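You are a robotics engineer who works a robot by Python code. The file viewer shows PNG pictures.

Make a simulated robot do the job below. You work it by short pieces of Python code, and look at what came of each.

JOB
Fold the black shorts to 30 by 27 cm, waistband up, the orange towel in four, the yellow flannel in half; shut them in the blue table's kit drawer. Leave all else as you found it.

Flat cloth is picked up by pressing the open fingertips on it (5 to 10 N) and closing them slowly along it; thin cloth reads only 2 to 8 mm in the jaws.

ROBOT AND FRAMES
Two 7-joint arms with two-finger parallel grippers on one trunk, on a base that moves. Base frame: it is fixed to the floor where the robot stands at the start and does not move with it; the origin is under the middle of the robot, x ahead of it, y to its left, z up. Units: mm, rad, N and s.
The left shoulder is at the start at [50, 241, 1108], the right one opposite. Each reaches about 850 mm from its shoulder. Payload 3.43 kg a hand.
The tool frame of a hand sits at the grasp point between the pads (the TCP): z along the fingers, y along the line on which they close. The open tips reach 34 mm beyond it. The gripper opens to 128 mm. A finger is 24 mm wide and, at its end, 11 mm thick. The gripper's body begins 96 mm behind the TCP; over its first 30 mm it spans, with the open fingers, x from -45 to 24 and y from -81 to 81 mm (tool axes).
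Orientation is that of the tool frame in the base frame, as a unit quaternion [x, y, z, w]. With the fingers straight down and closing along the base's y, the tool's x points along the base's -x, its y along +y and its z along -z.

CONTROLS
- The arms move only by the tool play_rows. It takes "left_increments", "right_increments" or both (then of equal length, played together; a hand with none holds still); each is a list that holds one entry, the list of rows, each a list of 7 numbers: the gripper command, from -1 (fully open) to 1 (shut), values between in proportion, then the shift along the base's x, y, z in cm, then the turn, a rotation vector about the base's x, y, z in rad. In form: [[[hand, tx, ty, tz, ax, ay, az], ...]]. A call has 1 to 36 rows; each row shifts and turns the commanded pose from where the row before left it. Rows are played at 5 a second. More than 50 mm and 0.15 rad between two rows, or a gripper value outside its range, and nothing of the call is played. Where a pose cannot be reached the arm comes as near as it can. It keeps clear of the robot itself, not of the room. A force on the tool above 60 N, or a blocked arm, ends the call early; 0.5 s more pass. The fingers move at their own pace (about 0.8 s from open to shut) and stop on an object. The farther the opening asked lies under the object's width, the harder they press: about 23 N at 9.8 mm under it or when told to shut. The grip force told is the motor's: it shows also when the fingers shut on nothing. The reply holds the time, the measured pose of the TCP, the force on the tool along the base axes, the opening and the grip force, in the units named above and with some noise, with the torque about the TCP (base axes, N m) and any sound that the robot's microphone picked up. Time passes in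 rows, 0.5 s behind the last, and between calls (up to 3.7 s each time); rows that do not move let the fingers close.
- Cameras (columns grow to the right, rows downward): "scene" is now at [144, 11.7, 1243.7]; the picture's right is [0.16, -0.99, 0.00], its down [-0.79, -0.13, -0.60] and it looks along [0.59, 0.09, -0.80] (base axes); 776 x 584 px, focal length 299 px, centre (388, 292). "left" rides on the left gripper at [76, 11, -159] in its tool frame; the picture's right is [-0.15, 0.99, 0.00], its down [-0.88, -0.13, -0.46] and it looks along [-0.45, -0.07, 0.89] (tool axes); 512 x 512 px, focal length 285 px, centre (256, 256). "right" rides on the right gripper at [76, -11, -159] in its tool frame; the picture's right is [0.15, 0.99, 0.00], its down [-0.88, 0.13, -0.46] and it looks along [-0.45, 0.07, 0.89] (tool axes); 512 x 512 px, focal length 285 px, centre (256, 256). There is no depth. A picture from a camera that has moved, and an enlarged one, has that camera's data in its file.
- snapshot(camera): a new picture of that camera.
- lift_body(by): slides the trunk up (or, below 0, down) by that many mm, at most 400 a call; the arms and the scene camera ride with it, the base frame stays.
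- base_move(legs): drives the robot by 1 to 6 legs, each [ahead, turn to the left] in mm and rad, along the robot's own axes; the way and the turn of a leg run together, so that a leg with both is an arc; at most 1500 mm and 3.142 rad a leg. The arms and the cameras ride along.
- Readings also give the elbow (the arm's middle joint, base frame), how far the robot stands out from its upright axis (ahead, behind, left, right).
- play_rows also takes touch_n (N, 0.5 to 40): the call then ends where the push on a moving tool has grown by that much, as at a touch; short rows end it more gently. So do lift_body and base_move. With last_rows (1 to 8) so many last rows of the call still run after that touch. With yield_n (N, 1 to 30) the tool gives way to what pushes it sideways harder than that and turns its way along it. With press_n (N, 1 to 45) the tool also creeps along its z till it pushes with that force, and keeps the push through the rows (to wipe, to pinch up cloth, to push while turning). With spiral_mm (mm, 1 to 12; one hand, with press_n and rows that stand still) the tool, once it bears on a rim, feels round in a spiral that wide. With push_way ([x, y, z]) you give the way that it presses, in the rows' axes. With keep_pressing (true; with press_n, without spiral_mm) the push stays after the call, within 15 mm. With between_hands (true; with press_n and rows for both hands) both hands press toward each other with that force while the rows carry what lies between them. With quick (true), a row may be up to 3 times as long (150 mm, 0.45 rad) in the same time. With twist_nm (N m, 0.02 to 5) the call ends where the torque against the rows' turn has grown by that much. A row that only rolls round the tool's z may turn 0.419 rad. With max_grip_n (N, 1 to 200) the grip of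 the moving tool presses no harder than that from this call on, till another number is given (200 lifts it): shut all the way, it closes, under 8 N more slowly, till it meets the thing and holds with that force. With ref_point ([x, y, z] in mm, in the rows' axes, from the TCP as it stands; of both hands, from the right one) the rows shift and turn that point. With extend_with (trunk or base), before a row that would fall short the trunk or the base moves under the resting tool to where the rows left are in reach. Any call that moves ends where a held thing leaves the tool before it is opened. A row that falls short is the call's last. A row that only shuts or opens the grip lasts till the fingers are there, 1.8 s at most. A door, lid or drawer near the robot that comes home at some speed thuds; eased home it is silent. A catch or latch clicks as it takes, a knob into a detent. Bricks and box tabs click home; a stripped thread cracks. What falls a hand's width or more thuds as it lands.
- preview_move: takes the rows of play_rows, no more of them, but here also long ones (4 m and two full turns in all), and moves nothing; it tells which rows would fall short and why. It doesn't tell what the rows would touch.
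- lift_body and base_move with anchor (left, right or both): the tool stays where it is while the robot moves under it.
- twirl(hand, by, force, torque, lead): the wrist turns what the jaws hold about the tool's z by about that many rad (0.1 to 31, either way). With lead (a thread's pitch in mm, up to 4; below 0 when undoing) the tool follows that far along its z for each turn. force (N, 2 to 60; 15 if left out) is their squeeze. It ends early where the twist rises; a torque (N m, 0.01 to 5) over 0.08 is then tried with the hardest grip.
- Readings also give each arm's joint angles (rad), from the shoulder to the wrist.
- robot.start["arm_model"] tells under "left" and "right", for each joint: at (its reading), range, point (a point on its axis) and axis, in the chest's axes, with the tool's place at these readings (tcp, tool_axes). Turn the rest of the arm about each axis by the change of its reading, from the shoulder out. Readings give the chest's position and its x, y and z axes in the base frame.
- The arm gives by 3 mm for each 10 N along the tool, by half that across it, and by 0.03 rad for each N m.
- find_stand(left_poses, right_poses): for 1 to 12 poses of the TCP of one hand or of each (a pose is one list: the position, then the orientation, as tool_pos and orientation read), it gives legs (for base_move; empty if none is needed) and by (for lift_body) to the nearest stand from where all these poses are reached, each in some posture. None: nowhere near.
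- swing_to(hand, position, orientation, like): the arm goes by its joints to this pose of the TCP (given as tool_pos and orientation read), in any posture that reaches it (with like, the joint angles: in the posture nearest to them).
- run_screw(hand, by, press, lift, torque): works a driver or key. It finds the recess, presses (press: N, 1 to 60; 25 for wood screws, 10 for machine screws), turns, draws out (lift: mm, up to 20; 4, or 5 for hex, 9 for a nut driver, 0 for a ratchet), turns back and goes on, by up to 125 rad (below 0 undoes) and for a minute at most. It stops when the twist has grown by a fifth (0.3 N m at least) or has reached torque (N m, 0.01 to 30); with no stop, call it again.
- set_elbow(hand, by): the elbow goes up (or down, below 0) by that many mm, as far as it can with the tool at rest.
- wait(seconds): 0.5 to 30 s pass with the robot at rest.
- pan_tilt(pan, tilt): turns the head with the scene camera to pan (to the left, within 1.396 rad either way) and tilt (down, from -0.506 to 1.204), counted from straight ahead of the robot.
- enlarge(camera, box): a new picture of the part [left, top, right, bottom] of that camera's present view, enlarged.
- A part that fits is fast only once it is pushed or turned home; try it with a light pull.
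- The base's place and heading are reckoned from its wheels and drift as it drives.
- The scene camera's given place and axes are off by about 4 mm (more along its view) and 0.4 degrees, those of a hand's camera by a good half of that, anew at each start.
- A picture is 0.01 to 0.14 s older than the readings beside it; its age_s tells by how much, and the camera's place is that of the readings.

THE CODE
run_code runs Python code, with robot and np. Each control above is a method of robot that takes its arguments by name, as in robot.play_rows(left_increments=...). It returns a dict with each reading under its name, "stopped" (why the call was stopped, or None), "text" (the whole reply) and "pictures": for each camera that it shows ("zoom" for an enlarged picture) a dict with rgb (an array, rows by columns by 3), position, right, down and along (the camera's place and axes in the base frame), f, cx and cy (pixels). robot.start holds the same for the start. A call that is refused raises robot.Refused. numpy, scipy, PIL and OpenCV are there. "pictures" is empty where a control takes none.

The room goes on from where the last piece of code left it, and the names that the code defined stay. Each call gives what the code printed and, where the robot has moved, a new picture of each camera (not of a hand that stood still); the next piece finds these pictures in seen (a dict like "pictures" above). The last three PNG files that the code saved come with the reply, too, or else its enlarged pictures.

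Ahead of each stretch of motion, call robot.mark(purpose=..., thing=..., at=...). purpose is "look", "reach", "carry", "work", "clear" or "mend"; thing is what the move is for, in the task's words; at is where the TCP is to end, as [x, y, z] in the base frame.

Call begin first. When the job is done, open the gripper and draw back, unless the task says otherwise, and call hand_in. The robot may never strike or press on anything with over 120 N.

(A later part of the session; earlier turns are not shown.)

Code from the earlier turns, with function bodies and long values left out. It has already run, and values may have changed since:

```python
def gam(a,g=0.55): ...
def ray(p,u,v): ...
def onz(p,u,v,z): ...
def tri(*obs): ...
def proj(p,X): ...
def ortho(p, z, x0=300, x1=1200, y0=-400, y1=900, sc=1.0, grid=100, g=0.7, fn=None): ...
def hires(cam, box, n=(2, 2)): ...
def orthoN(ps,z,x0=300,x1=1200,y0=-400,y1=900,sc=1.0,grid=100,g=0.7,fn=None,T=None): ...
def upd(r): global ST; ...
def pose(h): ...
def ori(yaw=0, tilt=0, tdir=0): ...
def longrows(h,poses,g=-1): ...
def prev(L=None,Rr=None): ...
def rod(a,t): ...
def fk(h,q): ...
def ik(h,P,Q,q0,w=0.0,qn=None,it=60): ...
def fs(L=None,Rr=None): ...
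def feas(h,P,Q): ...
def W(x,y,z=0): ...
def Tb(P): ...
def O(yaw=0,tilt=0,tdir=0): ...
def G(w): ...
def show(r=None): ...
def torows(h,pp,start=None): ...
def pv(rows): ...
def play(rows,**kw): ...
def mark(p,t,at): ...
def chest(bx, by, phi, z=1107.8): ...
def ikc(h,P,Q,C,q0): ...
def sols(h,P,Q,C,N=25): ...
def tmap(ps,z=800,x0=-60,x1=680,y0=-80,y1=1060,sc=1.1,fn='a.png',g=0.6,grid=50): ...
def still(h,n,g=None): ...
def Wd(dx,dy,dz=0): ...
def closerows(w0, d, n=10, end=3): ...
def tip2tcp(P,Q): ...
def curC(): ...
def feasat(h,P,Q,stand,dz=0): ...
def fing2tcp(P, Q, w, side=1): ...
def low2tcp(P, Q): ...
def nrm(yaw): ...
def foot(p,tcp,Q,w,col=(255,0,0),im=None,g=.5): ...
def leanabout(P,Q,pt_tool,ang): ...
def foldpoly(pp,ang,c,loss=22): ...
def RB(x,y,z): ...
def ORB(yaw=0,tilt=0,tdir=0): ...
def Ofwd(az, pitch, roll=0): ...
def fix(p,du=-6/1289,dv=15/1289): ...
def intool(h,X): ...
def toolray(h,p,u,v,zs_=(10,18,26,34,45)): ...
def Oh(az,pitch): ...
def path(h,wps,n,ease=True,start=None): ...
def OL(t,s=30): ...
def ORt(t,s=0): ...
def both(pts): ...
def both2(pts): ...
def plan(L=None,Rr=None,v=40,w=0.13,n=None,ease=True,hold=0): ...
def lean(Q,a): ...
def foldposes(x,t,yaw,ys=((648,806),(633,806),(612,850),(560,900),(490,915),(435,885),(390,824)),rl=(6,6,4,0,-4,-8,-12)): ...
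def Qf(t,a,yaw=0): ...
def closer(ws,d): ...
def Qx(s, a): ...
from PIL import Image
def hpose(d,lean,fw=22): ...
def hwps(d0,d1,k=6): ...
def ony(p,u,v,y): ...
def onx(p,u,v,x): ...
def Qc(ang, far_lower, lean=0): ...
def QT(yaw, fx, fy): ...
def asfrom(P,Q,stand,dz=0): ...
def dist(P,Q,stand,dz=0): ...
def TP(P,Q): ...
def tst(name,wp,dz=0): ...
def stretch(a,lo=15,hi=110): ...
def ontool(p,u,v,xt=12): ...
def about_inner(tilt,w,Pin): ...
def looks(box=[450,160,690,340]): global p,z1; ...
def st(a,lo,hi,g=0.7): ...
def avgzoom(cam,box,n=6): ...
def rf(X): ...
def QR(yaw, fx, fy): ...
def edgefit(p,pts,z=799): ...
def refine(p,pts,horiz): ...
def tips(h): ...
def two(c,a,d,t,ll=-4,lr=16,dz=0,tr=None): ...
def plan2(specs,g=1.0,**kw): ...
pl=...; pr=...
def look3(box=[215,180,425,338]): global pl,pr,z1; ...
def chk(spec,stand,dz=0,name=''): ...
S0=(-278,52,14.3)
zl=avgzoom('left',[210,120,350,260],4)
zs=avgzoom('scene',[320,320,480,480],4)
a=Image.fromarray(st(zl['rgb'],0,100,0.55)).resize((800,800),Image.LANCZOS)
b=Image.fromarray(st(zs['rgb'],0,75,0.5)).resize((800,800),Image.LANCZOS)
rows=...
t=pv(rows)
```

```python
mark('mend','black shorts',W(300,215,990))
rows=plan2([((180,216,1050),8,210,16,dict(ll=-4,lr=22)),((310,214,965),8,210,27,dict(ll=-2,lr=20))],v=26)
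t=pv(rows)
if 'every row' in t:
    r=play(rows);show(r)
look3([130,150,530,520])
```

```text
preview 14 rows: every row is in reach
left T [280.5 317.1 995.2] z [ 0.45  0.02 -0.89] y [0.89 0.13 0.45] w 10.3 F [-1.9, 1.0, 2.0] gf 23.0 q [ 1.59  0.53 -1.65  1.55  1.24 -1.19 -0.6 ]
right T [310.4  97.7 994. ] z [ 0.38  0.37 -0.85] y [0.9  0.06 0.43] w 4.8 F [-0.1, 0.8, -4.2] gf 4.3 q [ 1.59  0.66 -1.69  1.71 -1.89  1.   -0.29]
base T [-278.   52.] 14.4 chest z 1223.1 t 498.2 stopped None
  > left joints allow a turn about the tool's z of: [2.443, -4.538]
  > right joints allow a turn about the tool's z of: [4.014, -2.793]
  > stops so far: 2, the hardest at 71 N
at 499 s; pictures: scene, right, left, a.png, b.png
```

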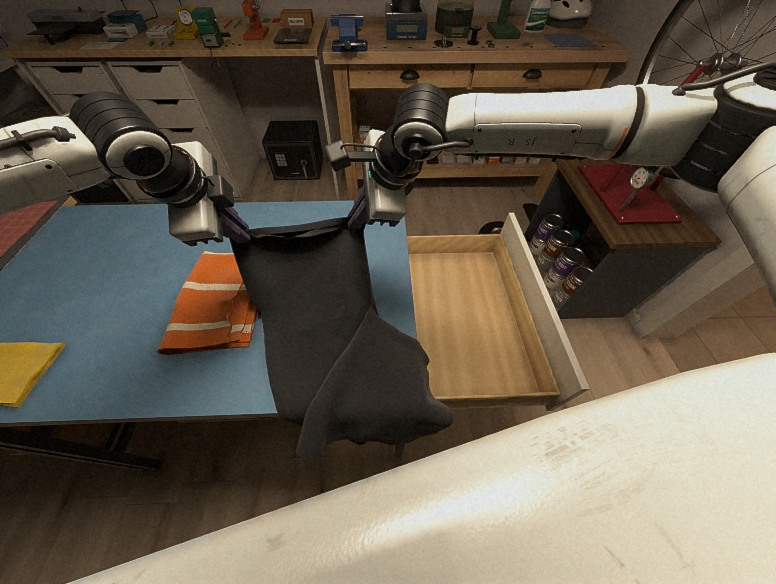

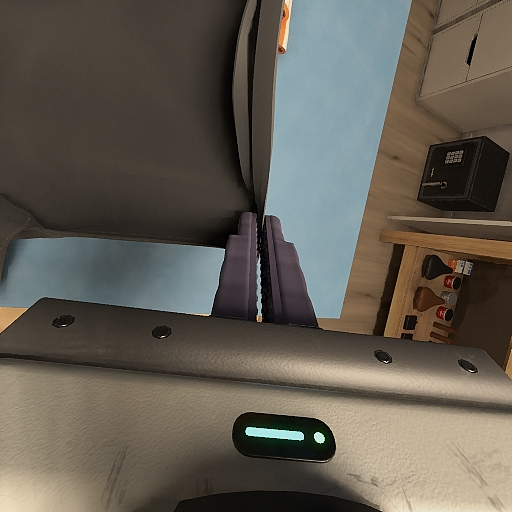

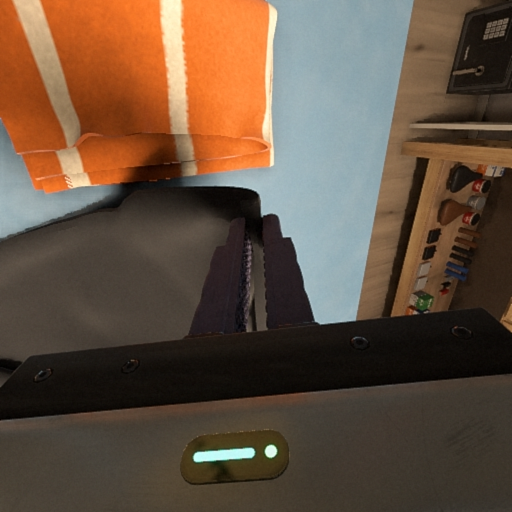

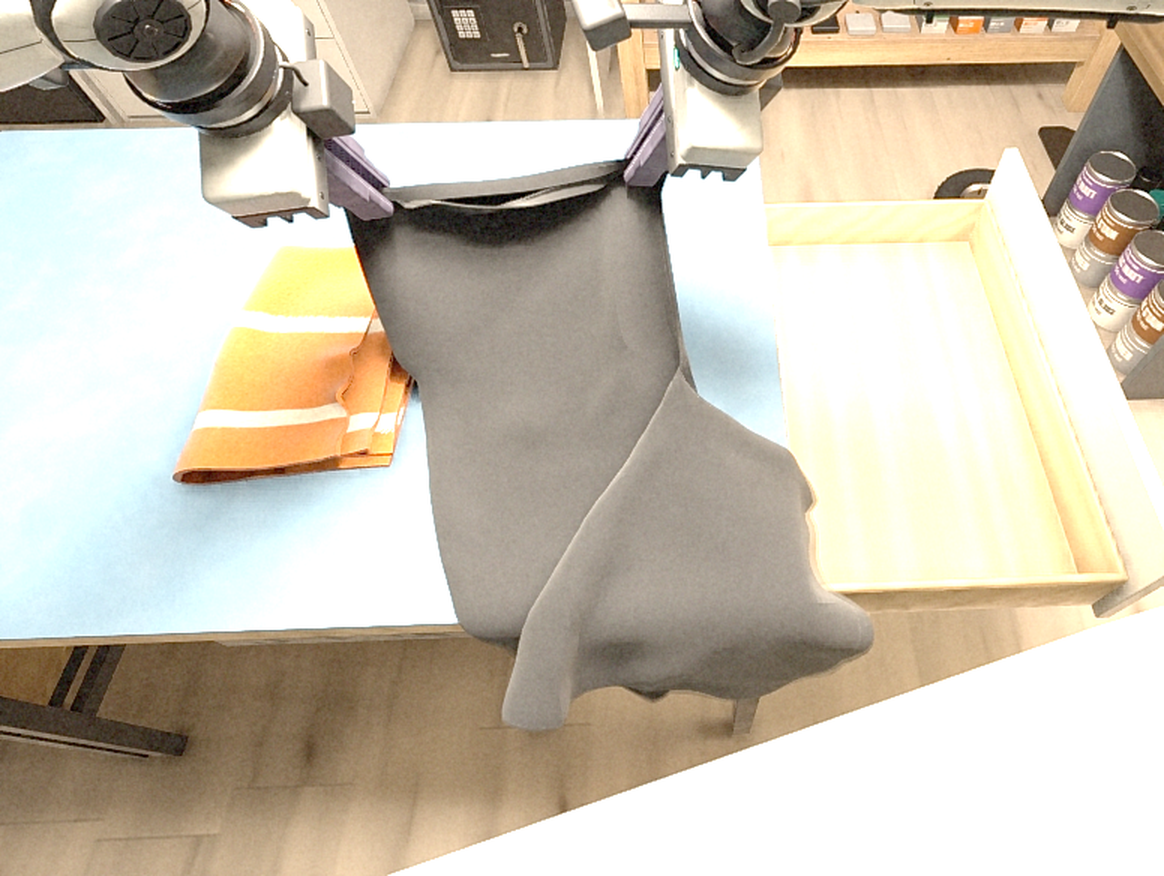

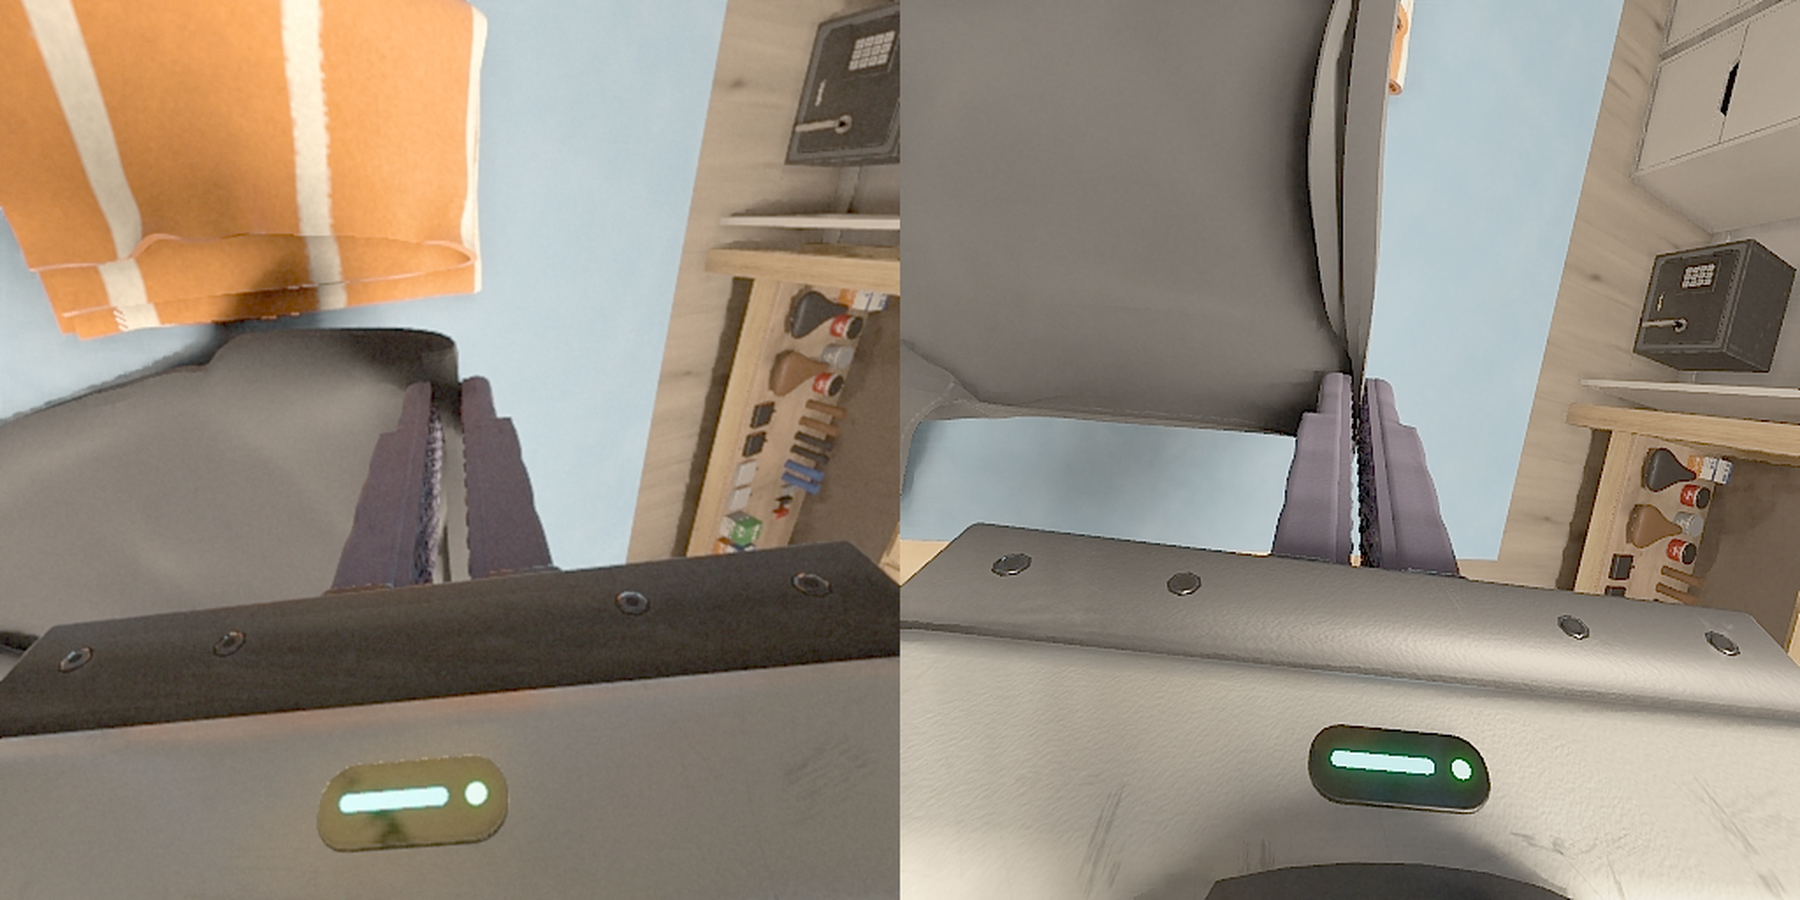

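```python
mark('mend','black shorts',W(470,210,840))
rows=plan2([((400,210,890),8,210,36,dict(ll=0,lr=20)),((485,208,830),8,210,45,dict(ll=2,lr=20))],v=24)
t=pv(rows)
r=play(rows,extend_with='trunk');show(r)
look3([130,150,530,520])
```

```text
preview 12 rows: every row is in reach
left T [446.7 308.4 855. ] z [ 0.69  0.1  -0.71] y [0.71 0.09 0.7 ] w 10.1 F [-0.1, 0.8, -0.9] gf 23.1 q [ 1.24 -0.07 -1.7   0.39  1.02 -0.55 -0.86]
right T [479.9  92.2 854.3] z [ 0.63  0.34 -0.69] y [0.74 0.   0.68] w 4.6 F [0.1, 0.3, -4.4] gf 4.0 q [ 1.28  0.34 -1.77  0.89 -2.17  0.46 -0.45]
base T [-278.   52.] 14.4 chest z 1224.4 t 503.1 stopped None
  > left joints allow a turn about the tool's z of: [2.269, -4.014]
  > right joints allow a turn about the tool's z of: [4.189, -3.142]
  > stops so far: 2, the hardest at 71 N
at 504 s; pictures: scene, right, left, a.png, b.png
```

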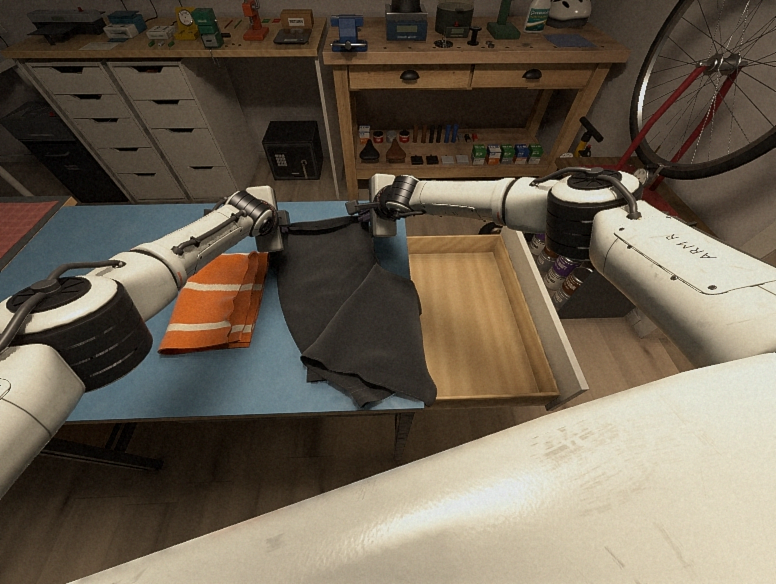

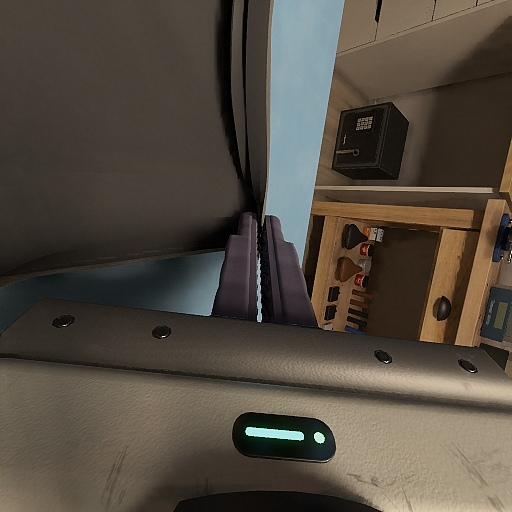

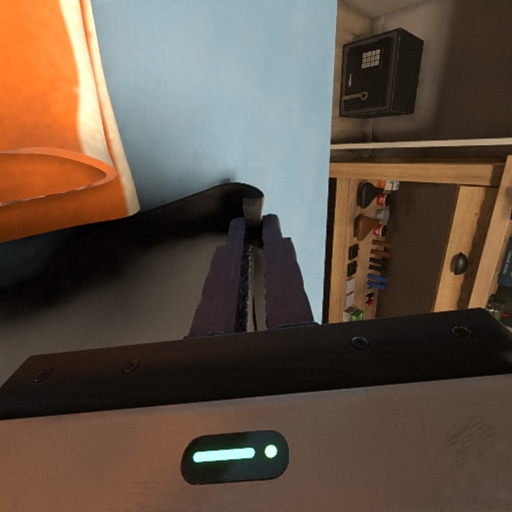

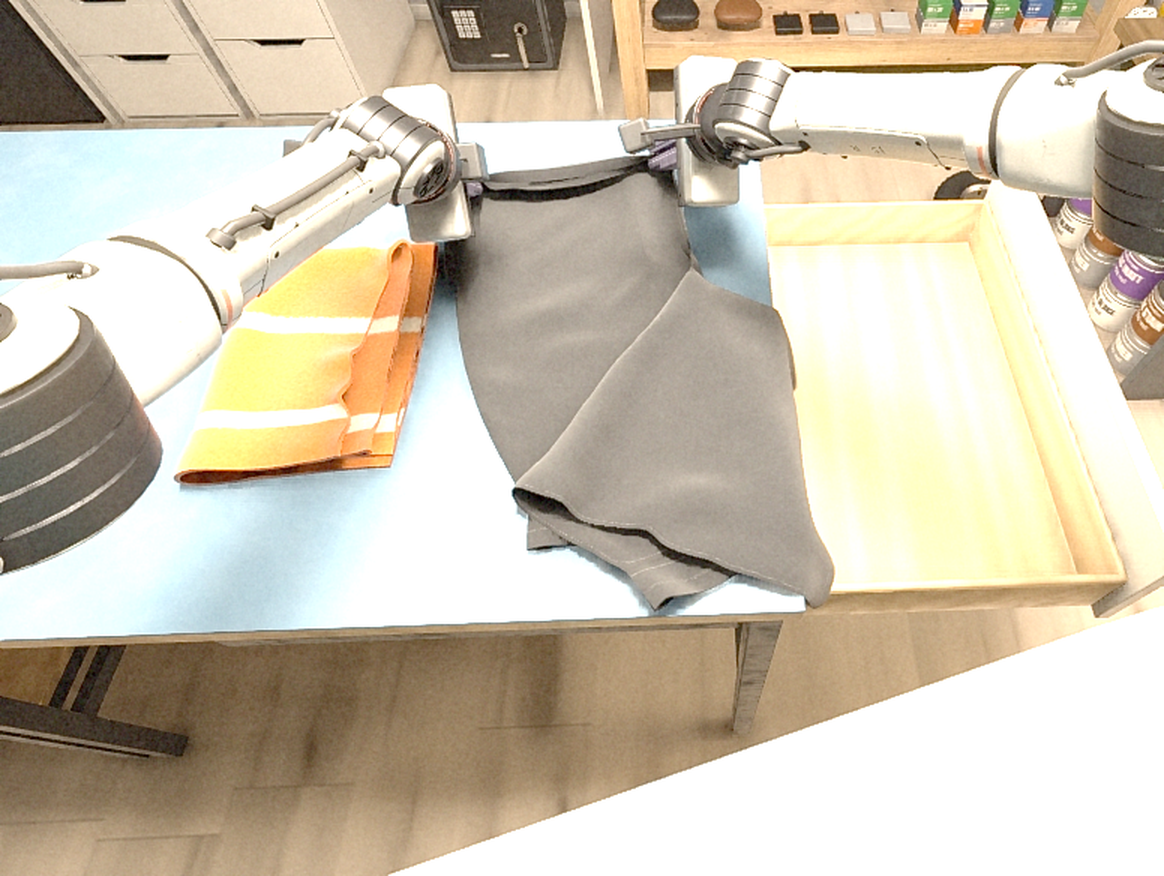

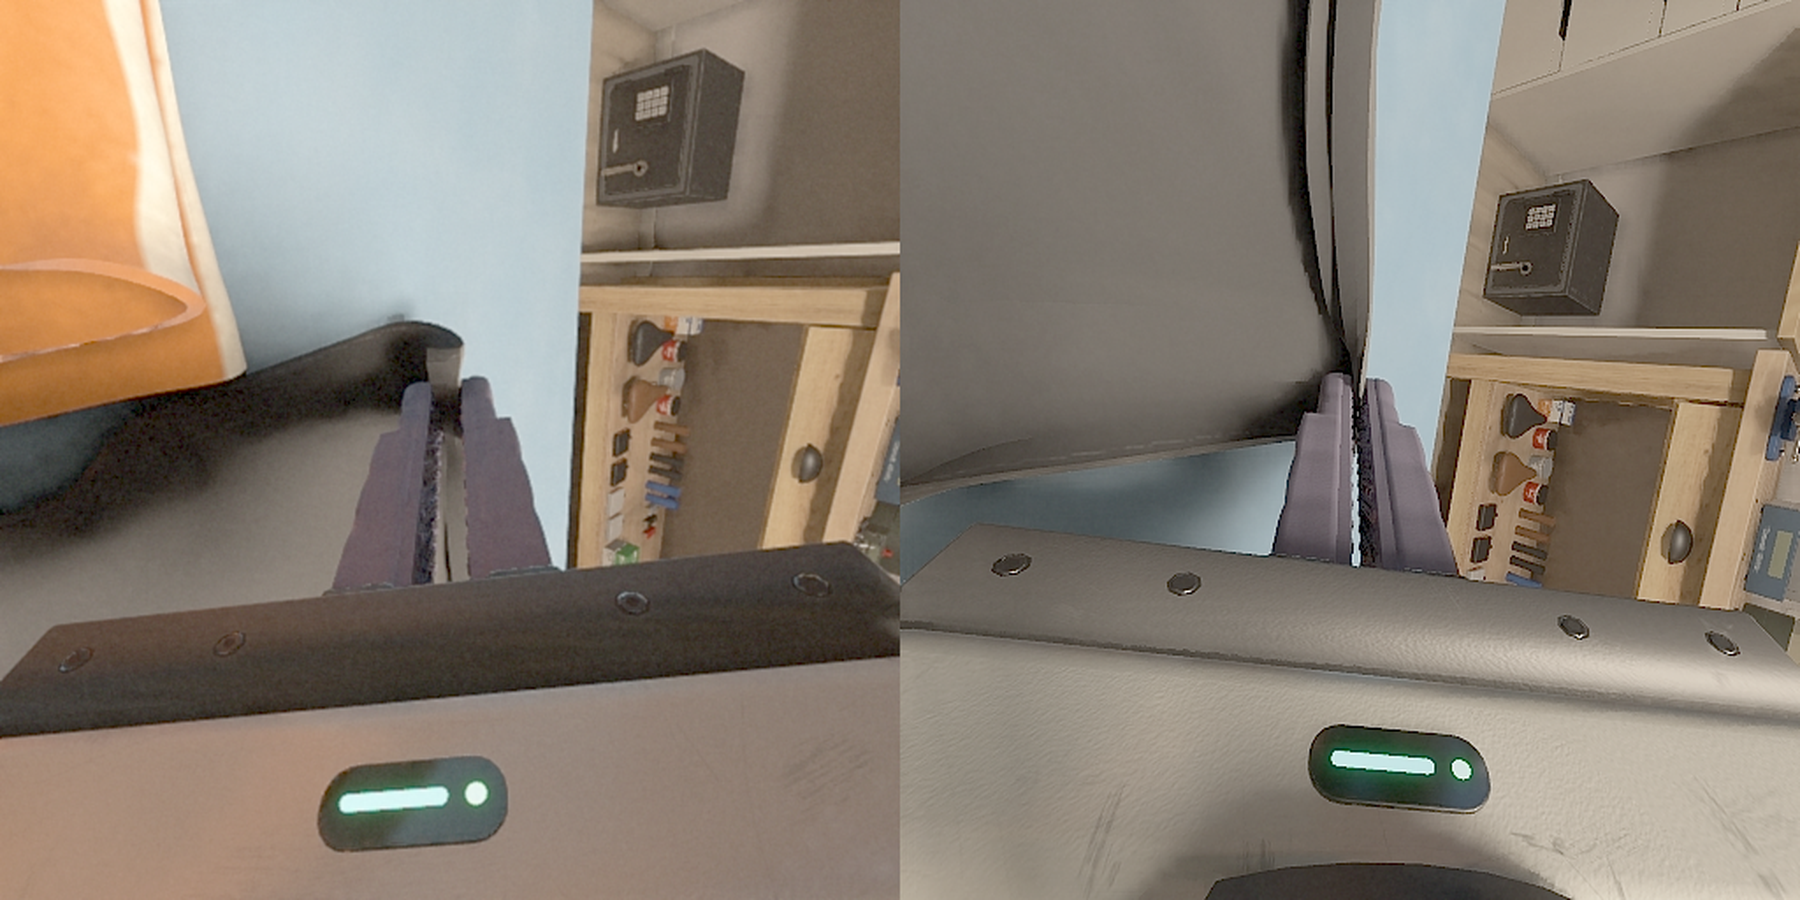

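```python
z2=avgzoom('scene',[255,205,465,425],6)
Image.fromarray(st(z2['rgb'],0,60,0.7)).resize((1000,1048),Image.LANCZOS).save('b.png')
_=tmap([z2],z=803,x0=-30,x1=560,y0=-80,y1=380,sc=1.8,fn='a.png',g=0.5)
```

```text
at 504 s; pictures: b.png, a.png
```

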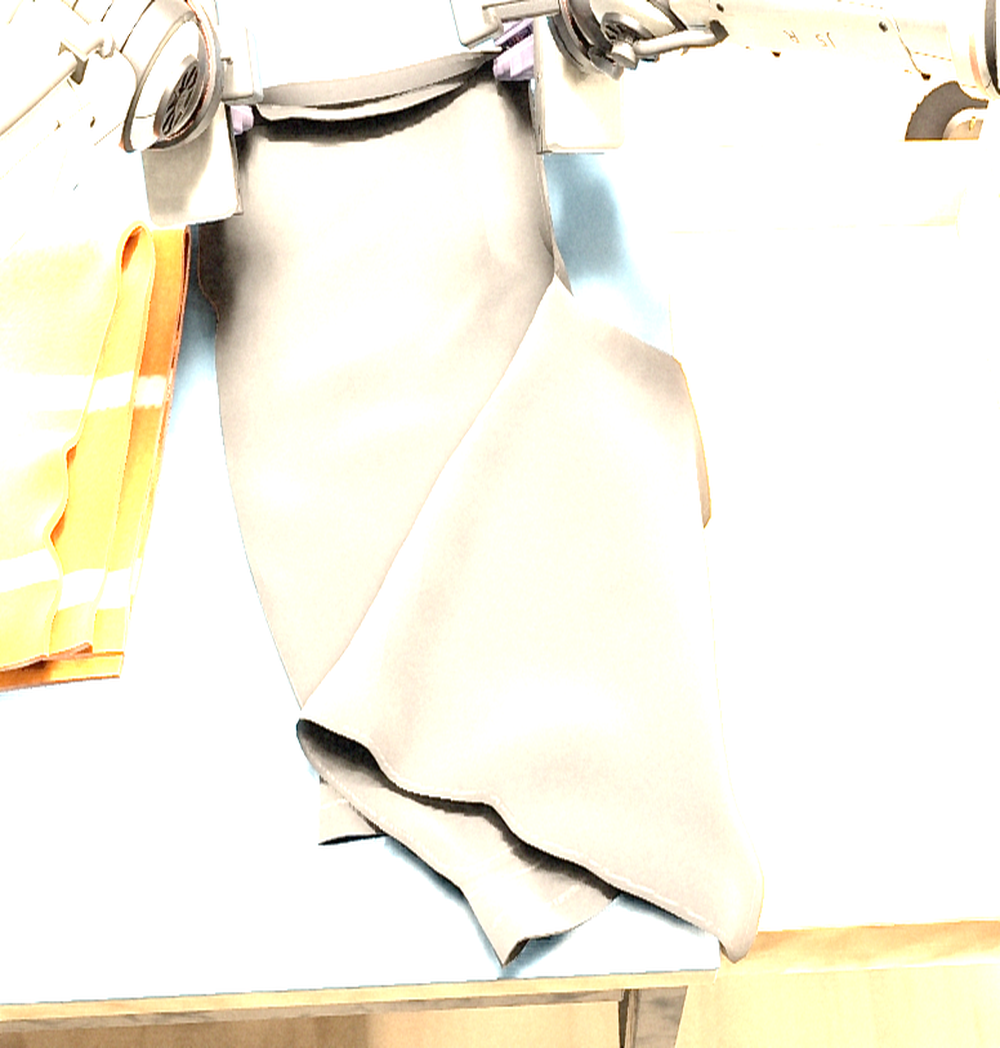

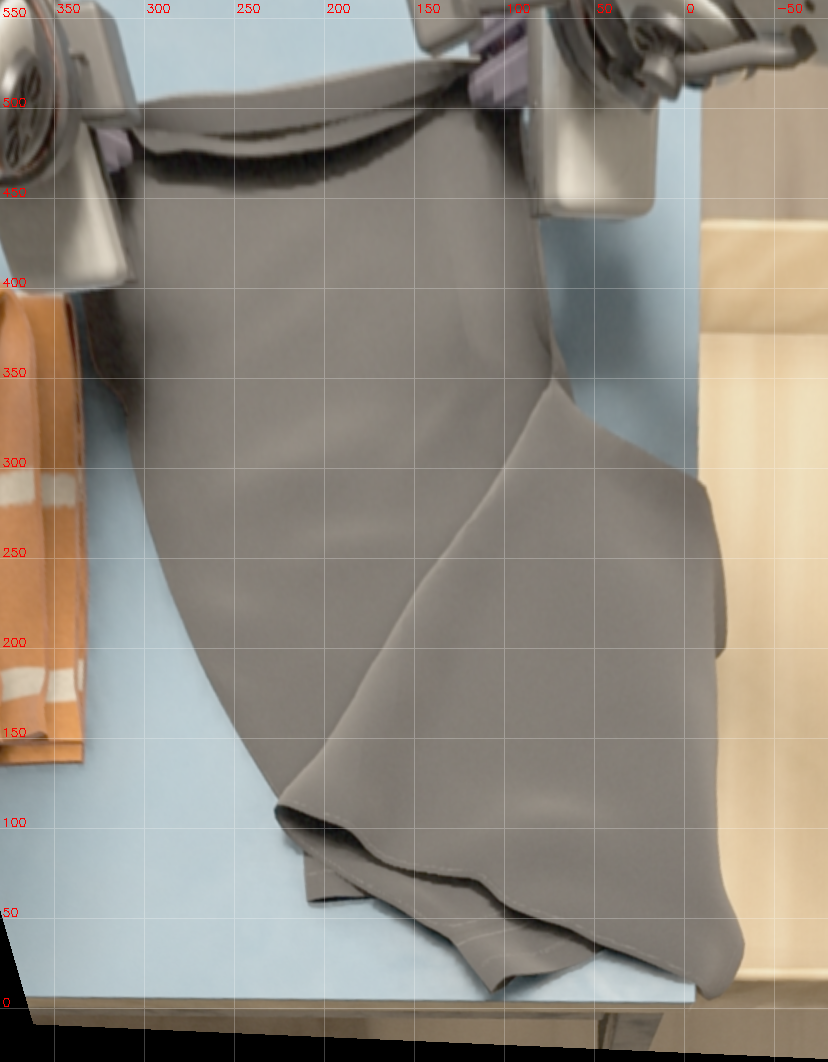

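```python
S0=(-278,52,14.4)
def ck(h,P,Q,stand=S0,dz=0,name=''):
    x=asfrom(*TP(P,Q),stand,dz)
    t=(prev(L=[x]) if h=='left' else prev(Rr=[x]))['text'];print(name,h,P,dz,'->',t[:330].replace('\n',' | '))
for dz in(0,-120):
    ck('left',(30,110,802),QT(0,0,-12),dz=dz)
    ck('left',(30,110,802),QT(-20,0,-20),dz=dz)
    ck('left',(60,210,810),QT(0,0,-15),dz=dz)
    ck('right',(35,-28,760),QT(-90,0,15),dz=dz)
    ck('right',(345,-100,990),QT(-70,20,10),dz=dz)
    ck('right',(490,72,1000),QT(-70,35,20),dz=dz)
    ck('right',(475,315,815),QT(-60,45,38),dz=dz)
    ck('right',(475,315,815),QT(-60,42,34),stand=(-278,52,26),dz=dz)
```

```text
left (30, 110, 802) 0 -> every row is in reach
 left (30, 110, 802) 0 -> every row is in reach
 left (60, 210, 810) 0 -> every row is in reach
 right (35, -28, 760) 0 -> every row is in reach
 right (345, -100, 990) 0 -> every row is in reach
 right (490, 72, 1000) 0 -> every row is in reach
 right (475, 315, 815) 0 -> right hand would fall short: row 1 (row 1: the arm is stretched; short by 67.0 mm and 0.105 rad; the last pose is in reach with the trunk moved by -150.0 mm; with extend_with the robot looks for a place from which the rows are in reach)
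 right (475, 315, 815) 0 -> every row is in reach
 left (30, 110, 802) -120 -> every row is in reach
 left (30, 110, 802) -120 -> every row is in reach
 left (60, 210, 810) -120 -> every row is in reach
 right (35, -28, 760) -120 -> every row is in reach
 right (345, -100, 990) -120 -> every row is in reach
 right (490, 72, 1000) -120 -> every row is in reach
 right (475, 315, 815) -120 -> right hand would fall short: row 1 (row 1: the arm would meet the other arm; short by 49.0 mm and 0.07 rad; the last pose is in reach with the trunk moved by -50.0 mm; with extend_with the robot looks for a place from which the rows are in reach)
 right (475, 315, 815) -120 -> every row is in reach
at 504 s; pictures: scene
```

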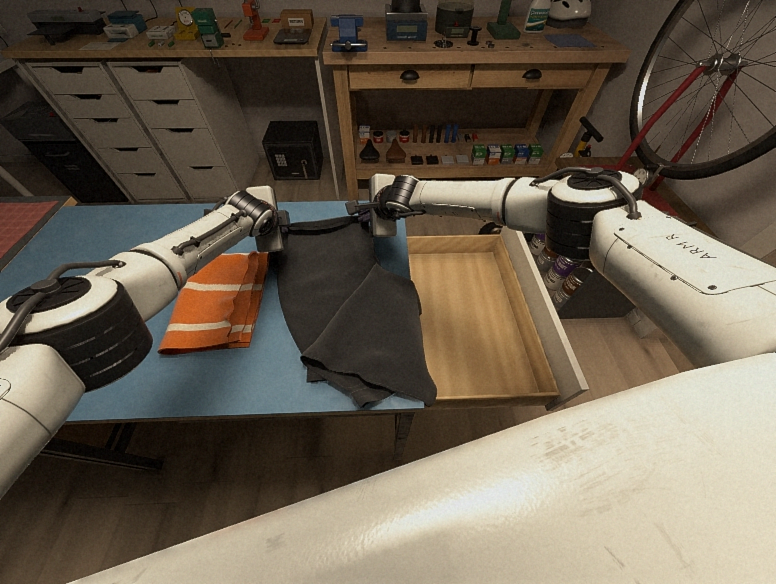

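```python
mark('mend','black shorts',W(475,208,840))
r=upd(robot.lift_body(by=-125,anchor='both'))
a1=two((492,206,815),8,210,45,ll=2,lr=20);a2=two((498,206,826),8,210,45,ll=2,lr=20);a3=two((505,206,880),8,210,43,ll=2,lr=20)
rows=plan(L=[(*a1[0],1.0)],Rr=[(*a1[1],1.0)],n=3)
r=play(rows)
rows=plan(L=[(*a2[0],G(32))],Rr=[(*a2[1],G(32))],n=4);r=play(rows)
mark('reach','black shorts',W(30,115,930))
rows=plan(L=[(*a3[0],G(36)),(*TP((300,260,950),QT(-50,25,-5)),G(45)),(*TP((40,135,900),QT(0,0,-14)),G(55))],
          Rr=[(*a3[1],G(36)),(*TP((330,30,950),QT(-85,28,18)),G(50)),(*TP((110,-90,900),QT(-90,5,15)),G(70))],v=45)
t=pv(rows)
if 'every row' in t:
    r=play(rows);show(r)
look3([200,180,530,480])
```

```text
preview 19 rows: every row is in reach
left T [ 39.6 143.5 933.5] z [-0.01 -0.24 -0.97] y [ 0.    0.97 -0.24] w 56.2 F [-0.1, 0.7, 2.5] gf 0.0 q [ 1.61  0.46 -1.4   2.05  1.75 -1.49  1.36]
right T [106.4 -98.3 933.3] z [ 0.09  0.25 -0.96] y [ 1.   -0.01  0.09] w 69.1 F [1.3, 0.7, -3.6] gf 0.0 q [ 1.84  1.36 -1.6   2.39 -1.38  1.42 -0.28]
base T [-278.   52.] 14.4 chest z 1099.2 t 512.7 stopped None
  > left joints allow a turn about the tool's z of: [4.363, -2.443]
  > right joints allow a turn about the tool's z of: [3.316, -2.618]
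  > stops so far: 2, the hardest at 71 N
at 513 s; pictures: scene, right, left, a.png, b.png
```

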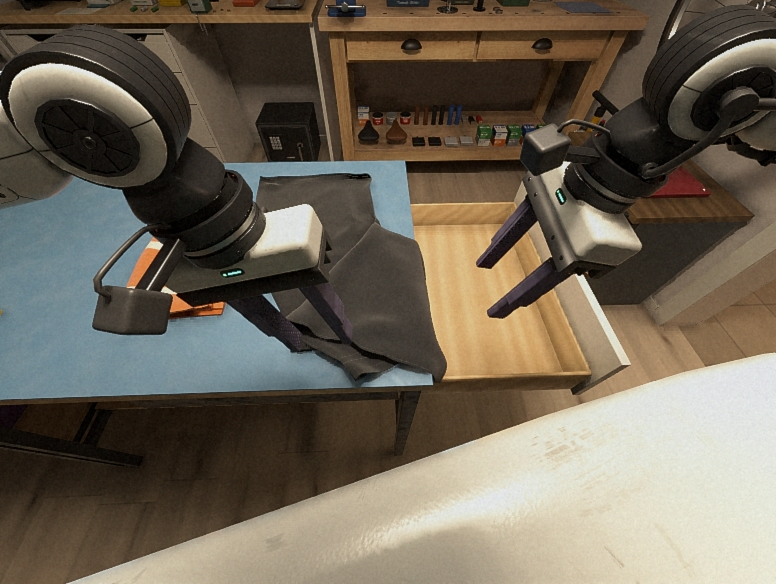

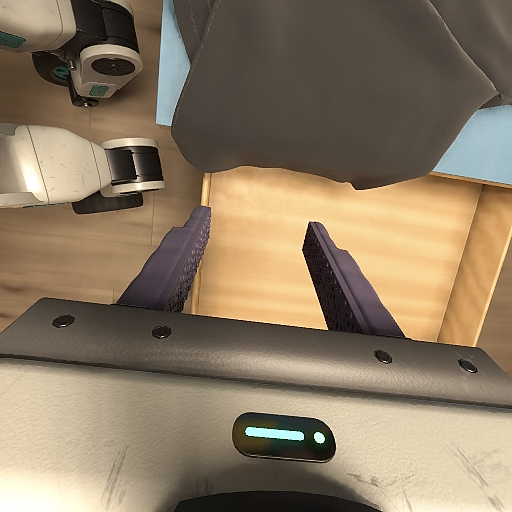

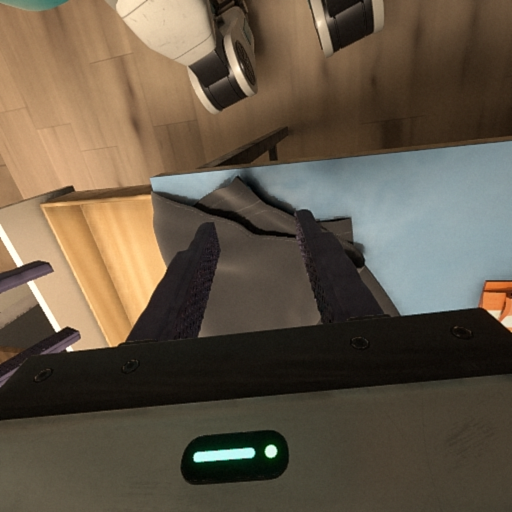

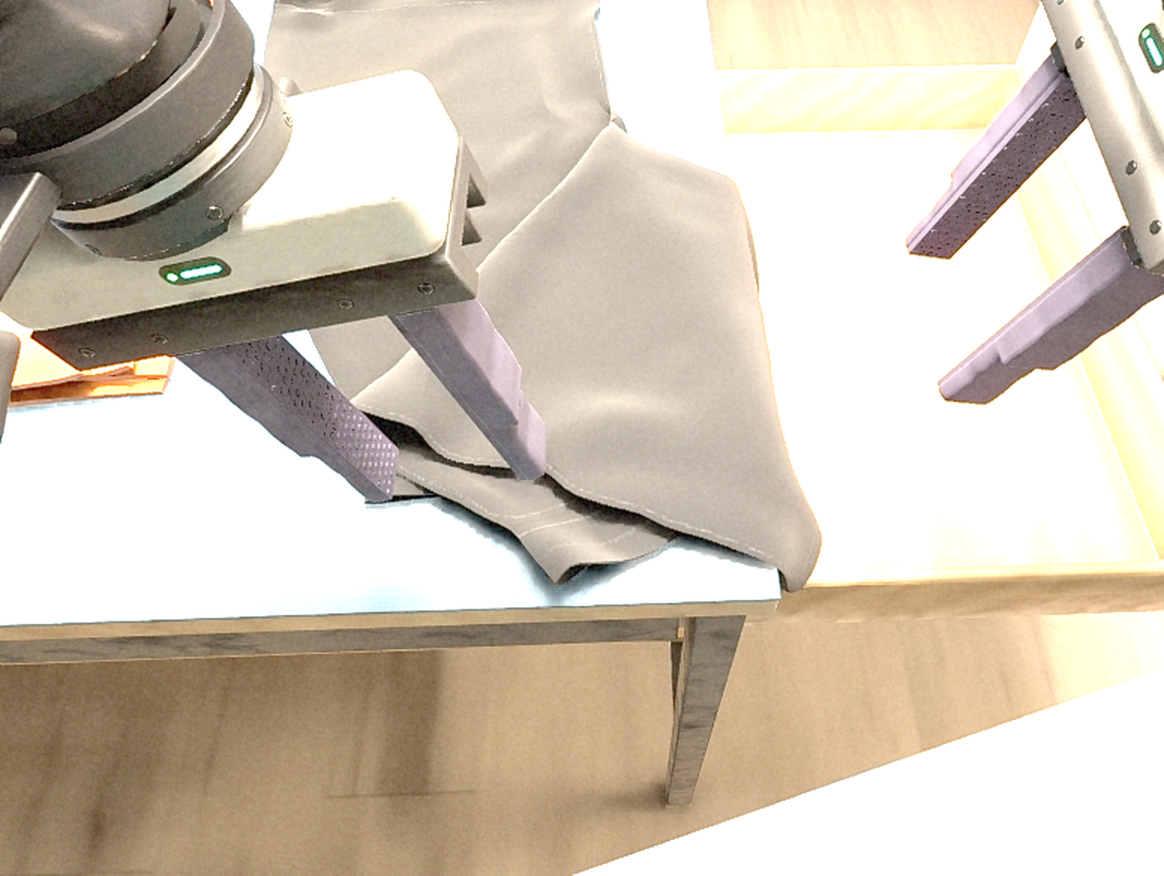

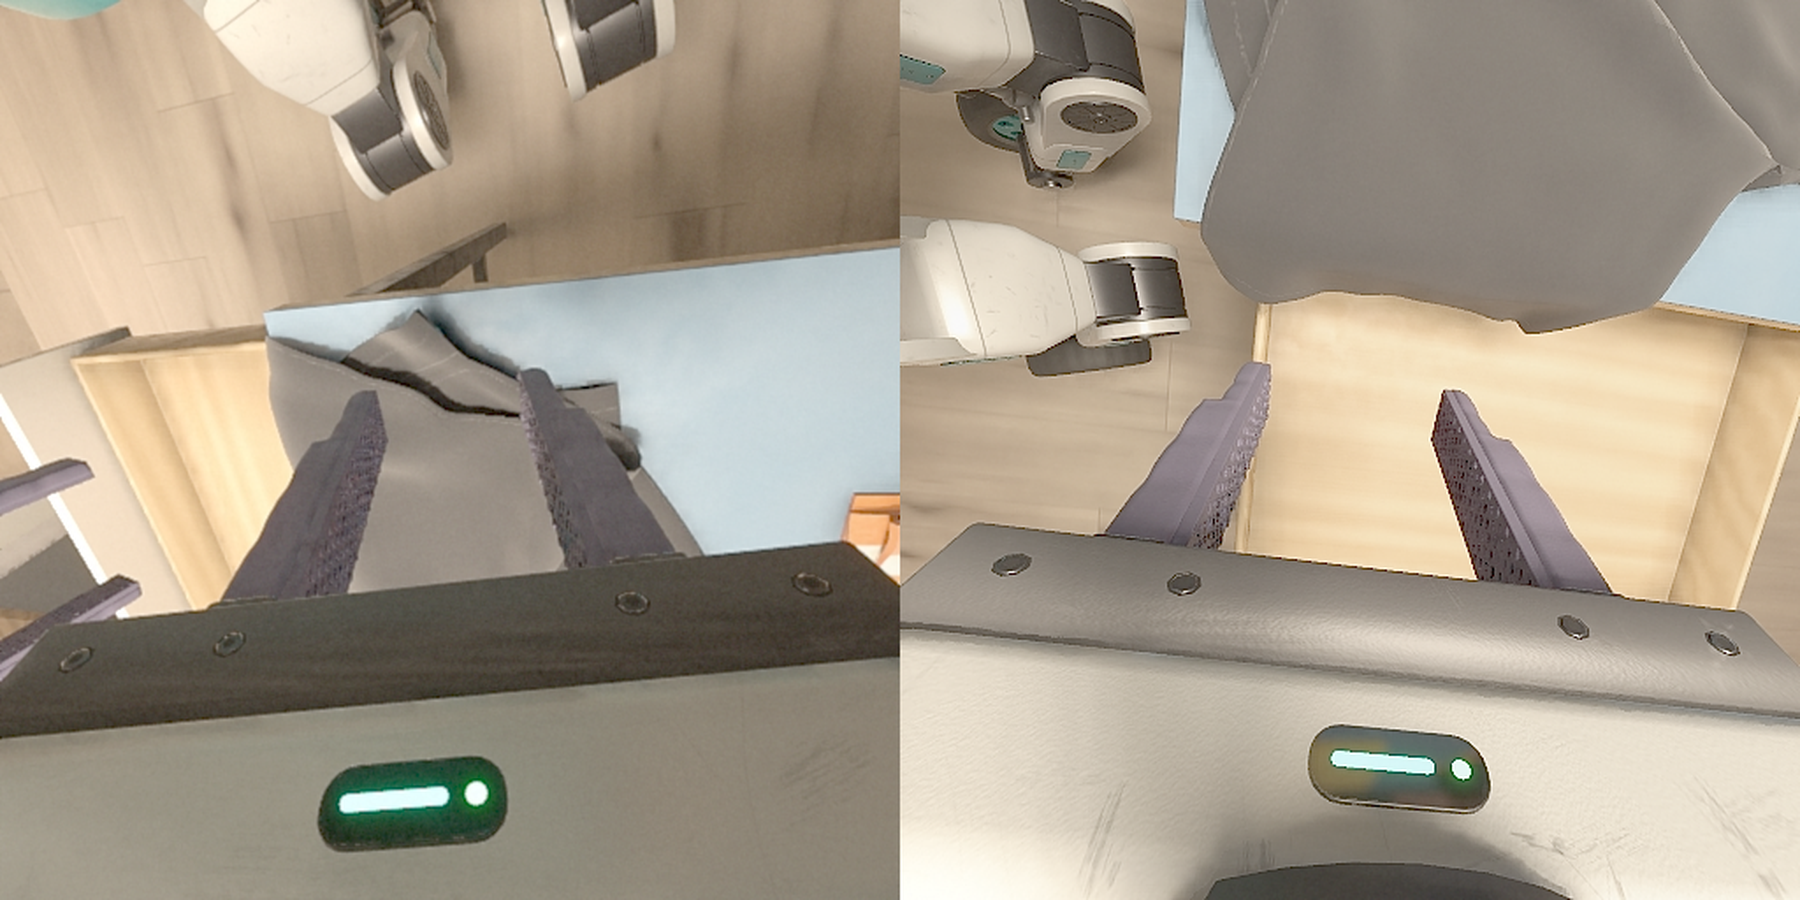

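```python
show()
zl=avgzoom('left',[140,150,300,270],4);zr=avgzoom('right',[140,70,300,210],4);zs=avgzoom('scene',[340,330,460,410],4)
def pic(z,w,hi=150,g=.7):
    a=Image.fromarray(st(z['rgb'],0,hi,g));return np.array(a.resize((w,int(w*a.height/a.width)),Image.LANCZOS))
print([z['rgb'].shape for z in(zl,zr,zs)])
Image.fromarray(st(zl['rgb'],0,150,.7)).save('a.png');Image.fromarray(st(zr['rgb'],0,150,.8)).save('b.png');Image.fromarray(st(zs['rgb'],0,100,.7)).save('c.png')
```

```text
left T [ 39.6 143.5 933.5] z [-0.01 -0.24 -0.97] y [ 0.    0.97 -0.24] w 56.2 F [-0.1, 0.7, 2.5] gf 0.0 q [ 1.61  0.46 -1.4   2.05  1.75 -1.49  1.36]
right T [106.4 -98.3 933.3] z [ 0.09  0.25 -0.96] y [ 1.   -0.01  0.09] w 69.1 F [1.3, 0.7, -3.6] gf 0.0 q [ 1.84  1.36 -1.6   2.39 -1.38  1.42 -0.28]
base T [-278.   52.] 14.4 chest z 1099.2 t 512.7 stopped None
[(512, 512, 3), (512, 512, 3), (584, 776, 3)]
at 513 s; pictures: a.png, b.png, c.png
```

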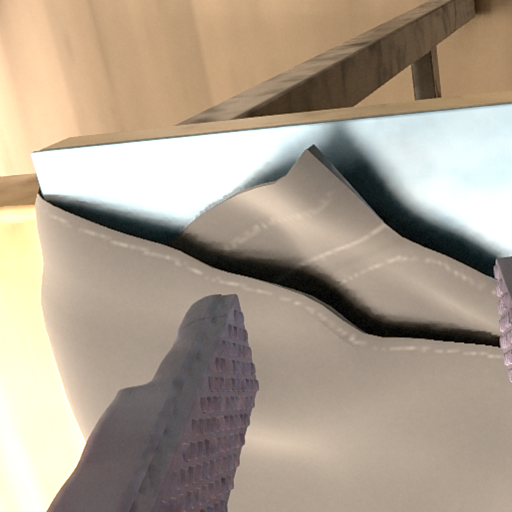

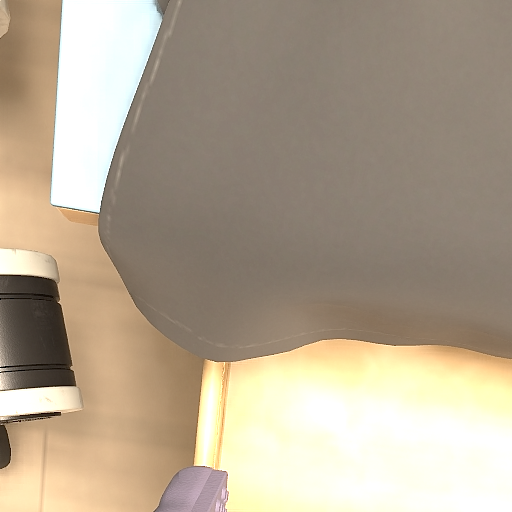

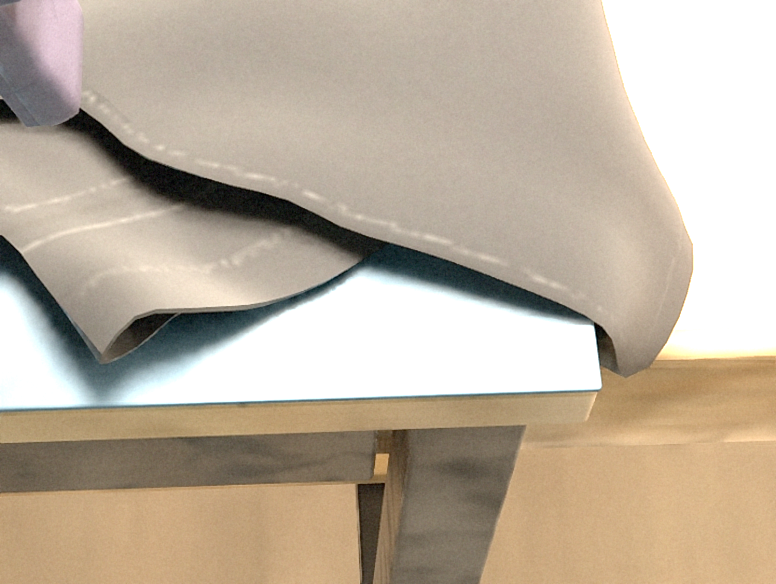

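```python
def T3(*o):
    x,e=tri(*o);return Tb(x).round(),e
print('table corner',T3((zl,32,153),(zr,52,205)),T3((zl,32,153),(zr,52,205),(zs,601,389)),[Tb(onz(z,*uv,799)).round() for z,uv in((zl,(32,153)),(zr,(52,205)),(zs,(601,389)))])
print('waist tip',T3((zl,312,146),(zs,102,362)))
print('waist pts',[Tb(onz(zl,*uv,806)).round() for uv in((312,146),(385,222),(490,275),(277,182),(183,232),(250,275),(350,335))])
for uv in[(100,238),(133,300),(170,338),(215,360),(320,340)]:
    print(uv,[Tb(onz(zr,*uv,z)).round() for z in(800,785,770,755)])
for uv in[(627,376),(692,255),(600,325),(655,360)]:
    print('s',uv,[Tb(onz(zs,*uv,z)).round() for z in(800,785,770,755)])
print(T3((zr,133,300),(zs,627,376)),T3((zr,215,360),(zs,692,250)))
```

```text
table corner (array([ 12., -12., 796.]), [np.float64(0.6), np.float64(0.6)]) (array([ 11., -11., 793.]), [np.float64(3.3), np.float64(1.7), np.float64(4.3)]) [array([ 11., -10., 799.]), array([ 14., -12., 799.]), array([  5.,  -7., 799.])]
waist tip (array([ 12., 103., 821.]), [np.float64(3.3), np.float64(3.3)])
waist pts [array([ 18.,  96., 806.]), array([ 44., 117., 806.]), array([ 64., 149., 806.]), array([ 28.,  82., 806.]), array([ 42.,  45., 806.]), array([ 59.,  66., 806.]), array([ 83.,  98., 806.])]
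(100, 238) [array([ 28., -19., 800.]), array([ 26., -17., 785.]), array([ 23., -15., 770.]), array([ 21., -12., 755.])]
(133, 300) [array([ 40., -36., 800.]), array([ 38., -34., 785.]), array([ 36., -33., 770.]), array([ 34., -31., 755.])]
(170, 338) [array([ 52., -45., 800.]), array([ 50., -44., 785.]), array([ 49., -43., 770.]), array([ 47., -42., 755.])]
(215, 360) [array([ 66., -50., 800.]), array([ 65., -49., 785.]), array([ 65., -48., 770.]), array([ 64., -48., 755.])]
(320, 340) [array([ 98., -39., 800.]), array([ 99., -38., 785.]), array([100., -36., 770.]), array([101., -35., 755.])]
s (627, 376) [array([  7., -13., 800.]), array([ 12., -15., 785.]), array([ 17., -18., 770.]), array([ 22., -21., 755.])]
s (692, 255) [array([ 35., -32., 800.]), array([ 41., -35., 785.]), array([ 47., -39., 770.]), array([ 53., -42., 755.])]
s (600, 325) [array([ 19.,  -8., 800.]), array([ 25., -11., 785.]), array([ 30., -13., 770.]), array([ 35., -16., 755.])]
s (655, 360) [array([ 11., -20., 800.]), array([ 16., -23., 785.]), array([ 21., -26., 770.]), array([ 26., -28., 755.])]
(array([ 31., -27., 727.]), [np.float64(1.5), np.float64(1.5)]) (array([ 63., -47., 734.]), [np.float64(0.4), np.float64(0.4)])
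at 513 s; pictures: none, as the robot has not moved
```

```python
o,d=ray(zs,588,420);P=Tb(o);D=Tb(o+d)-P;s=(5-P[0])/D[0];print('table underside',(P+s*D).round())
QL=QT(20,3,-9);QRr=QT(-90,0,52)
mark('reach','black shorts',W(32,107,850))
rows=plan(L=[(*TP((32,107,818),QL),G(48))],Rr=[(*TP((70,-85,850),QT(-90,0,35)),G(55)),(*TP((42,-68,806),QRr),G(46))],v=30)
t=pv(rows)
ck('right',(42,-19,774),QRr)
for dz in(0,-50):
    ck('right',(345,-100,990),QT(-40,20,10),dz=dz);ck('right',(490,72,1000),QT(-15,35,20),dz=dz);ck('right',(460,312,815),QT(10,45,38),dz=dz)
if 'every row' in t:
    r=play(rows);show(r);print(tips('left'),tips('right'))
look3([300,290,500,440])
```

```text
table underside [  5.  -6. 777.]
preview 7 rows: every row is in reach
 right (42, -19, 774) 0 -> every row is in reach
 right (345, -100, 990) 0 -> every row is in reach
 right (490, 72, 1000) 0 -> every row is in reach
 right (460, 312, 815) 0 -> every row is in reach
 right (345, -100, 990) -50 -> every row is in reach
 right (490, 72, 1000) -50 -> every row is in reach
 right (460, 312, 815) -50 -> every row is in reach
left T [ 30.3 113.  851.1] z [ 0.06 -0.16 -0.99] y [-0.34  0.93 -0.17] w 49.2 F [1.3, 1.4, 2.1] gf 0.2 q [ 1.55  0.32 -1.59  2.1   1.48 -1.4   1.88]
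right T [ 41.9 -94.4 827.1] z [ 0.    0.79 -0.62] y [ 1. -0. -0.] w 45.1 F [2.6, 2.7, -3.8] gf 0.2 q [ 1.61  1.84 -2.14  2.37 -1.03  0.69 -1.3 ]
base T [-278.   52.] 14.4 chest z 1096.1 t 515.5 stopped None
  > left joints allow a turn about the tool's z of: [4.887, -1.047]
  > right joints allow a turn about the tool's z of: [4.538, -1.745]
  > stops so far: 2, the hardest at 71 N
[[24.0, 130.4, 813.4], [40.6, 84.9, 821.8]] [[64.5, -67.7, 806.1], [19.4, -67.6, 806.2]]
at 516 s; pictures: scene, right, left, a.png, b.png
```

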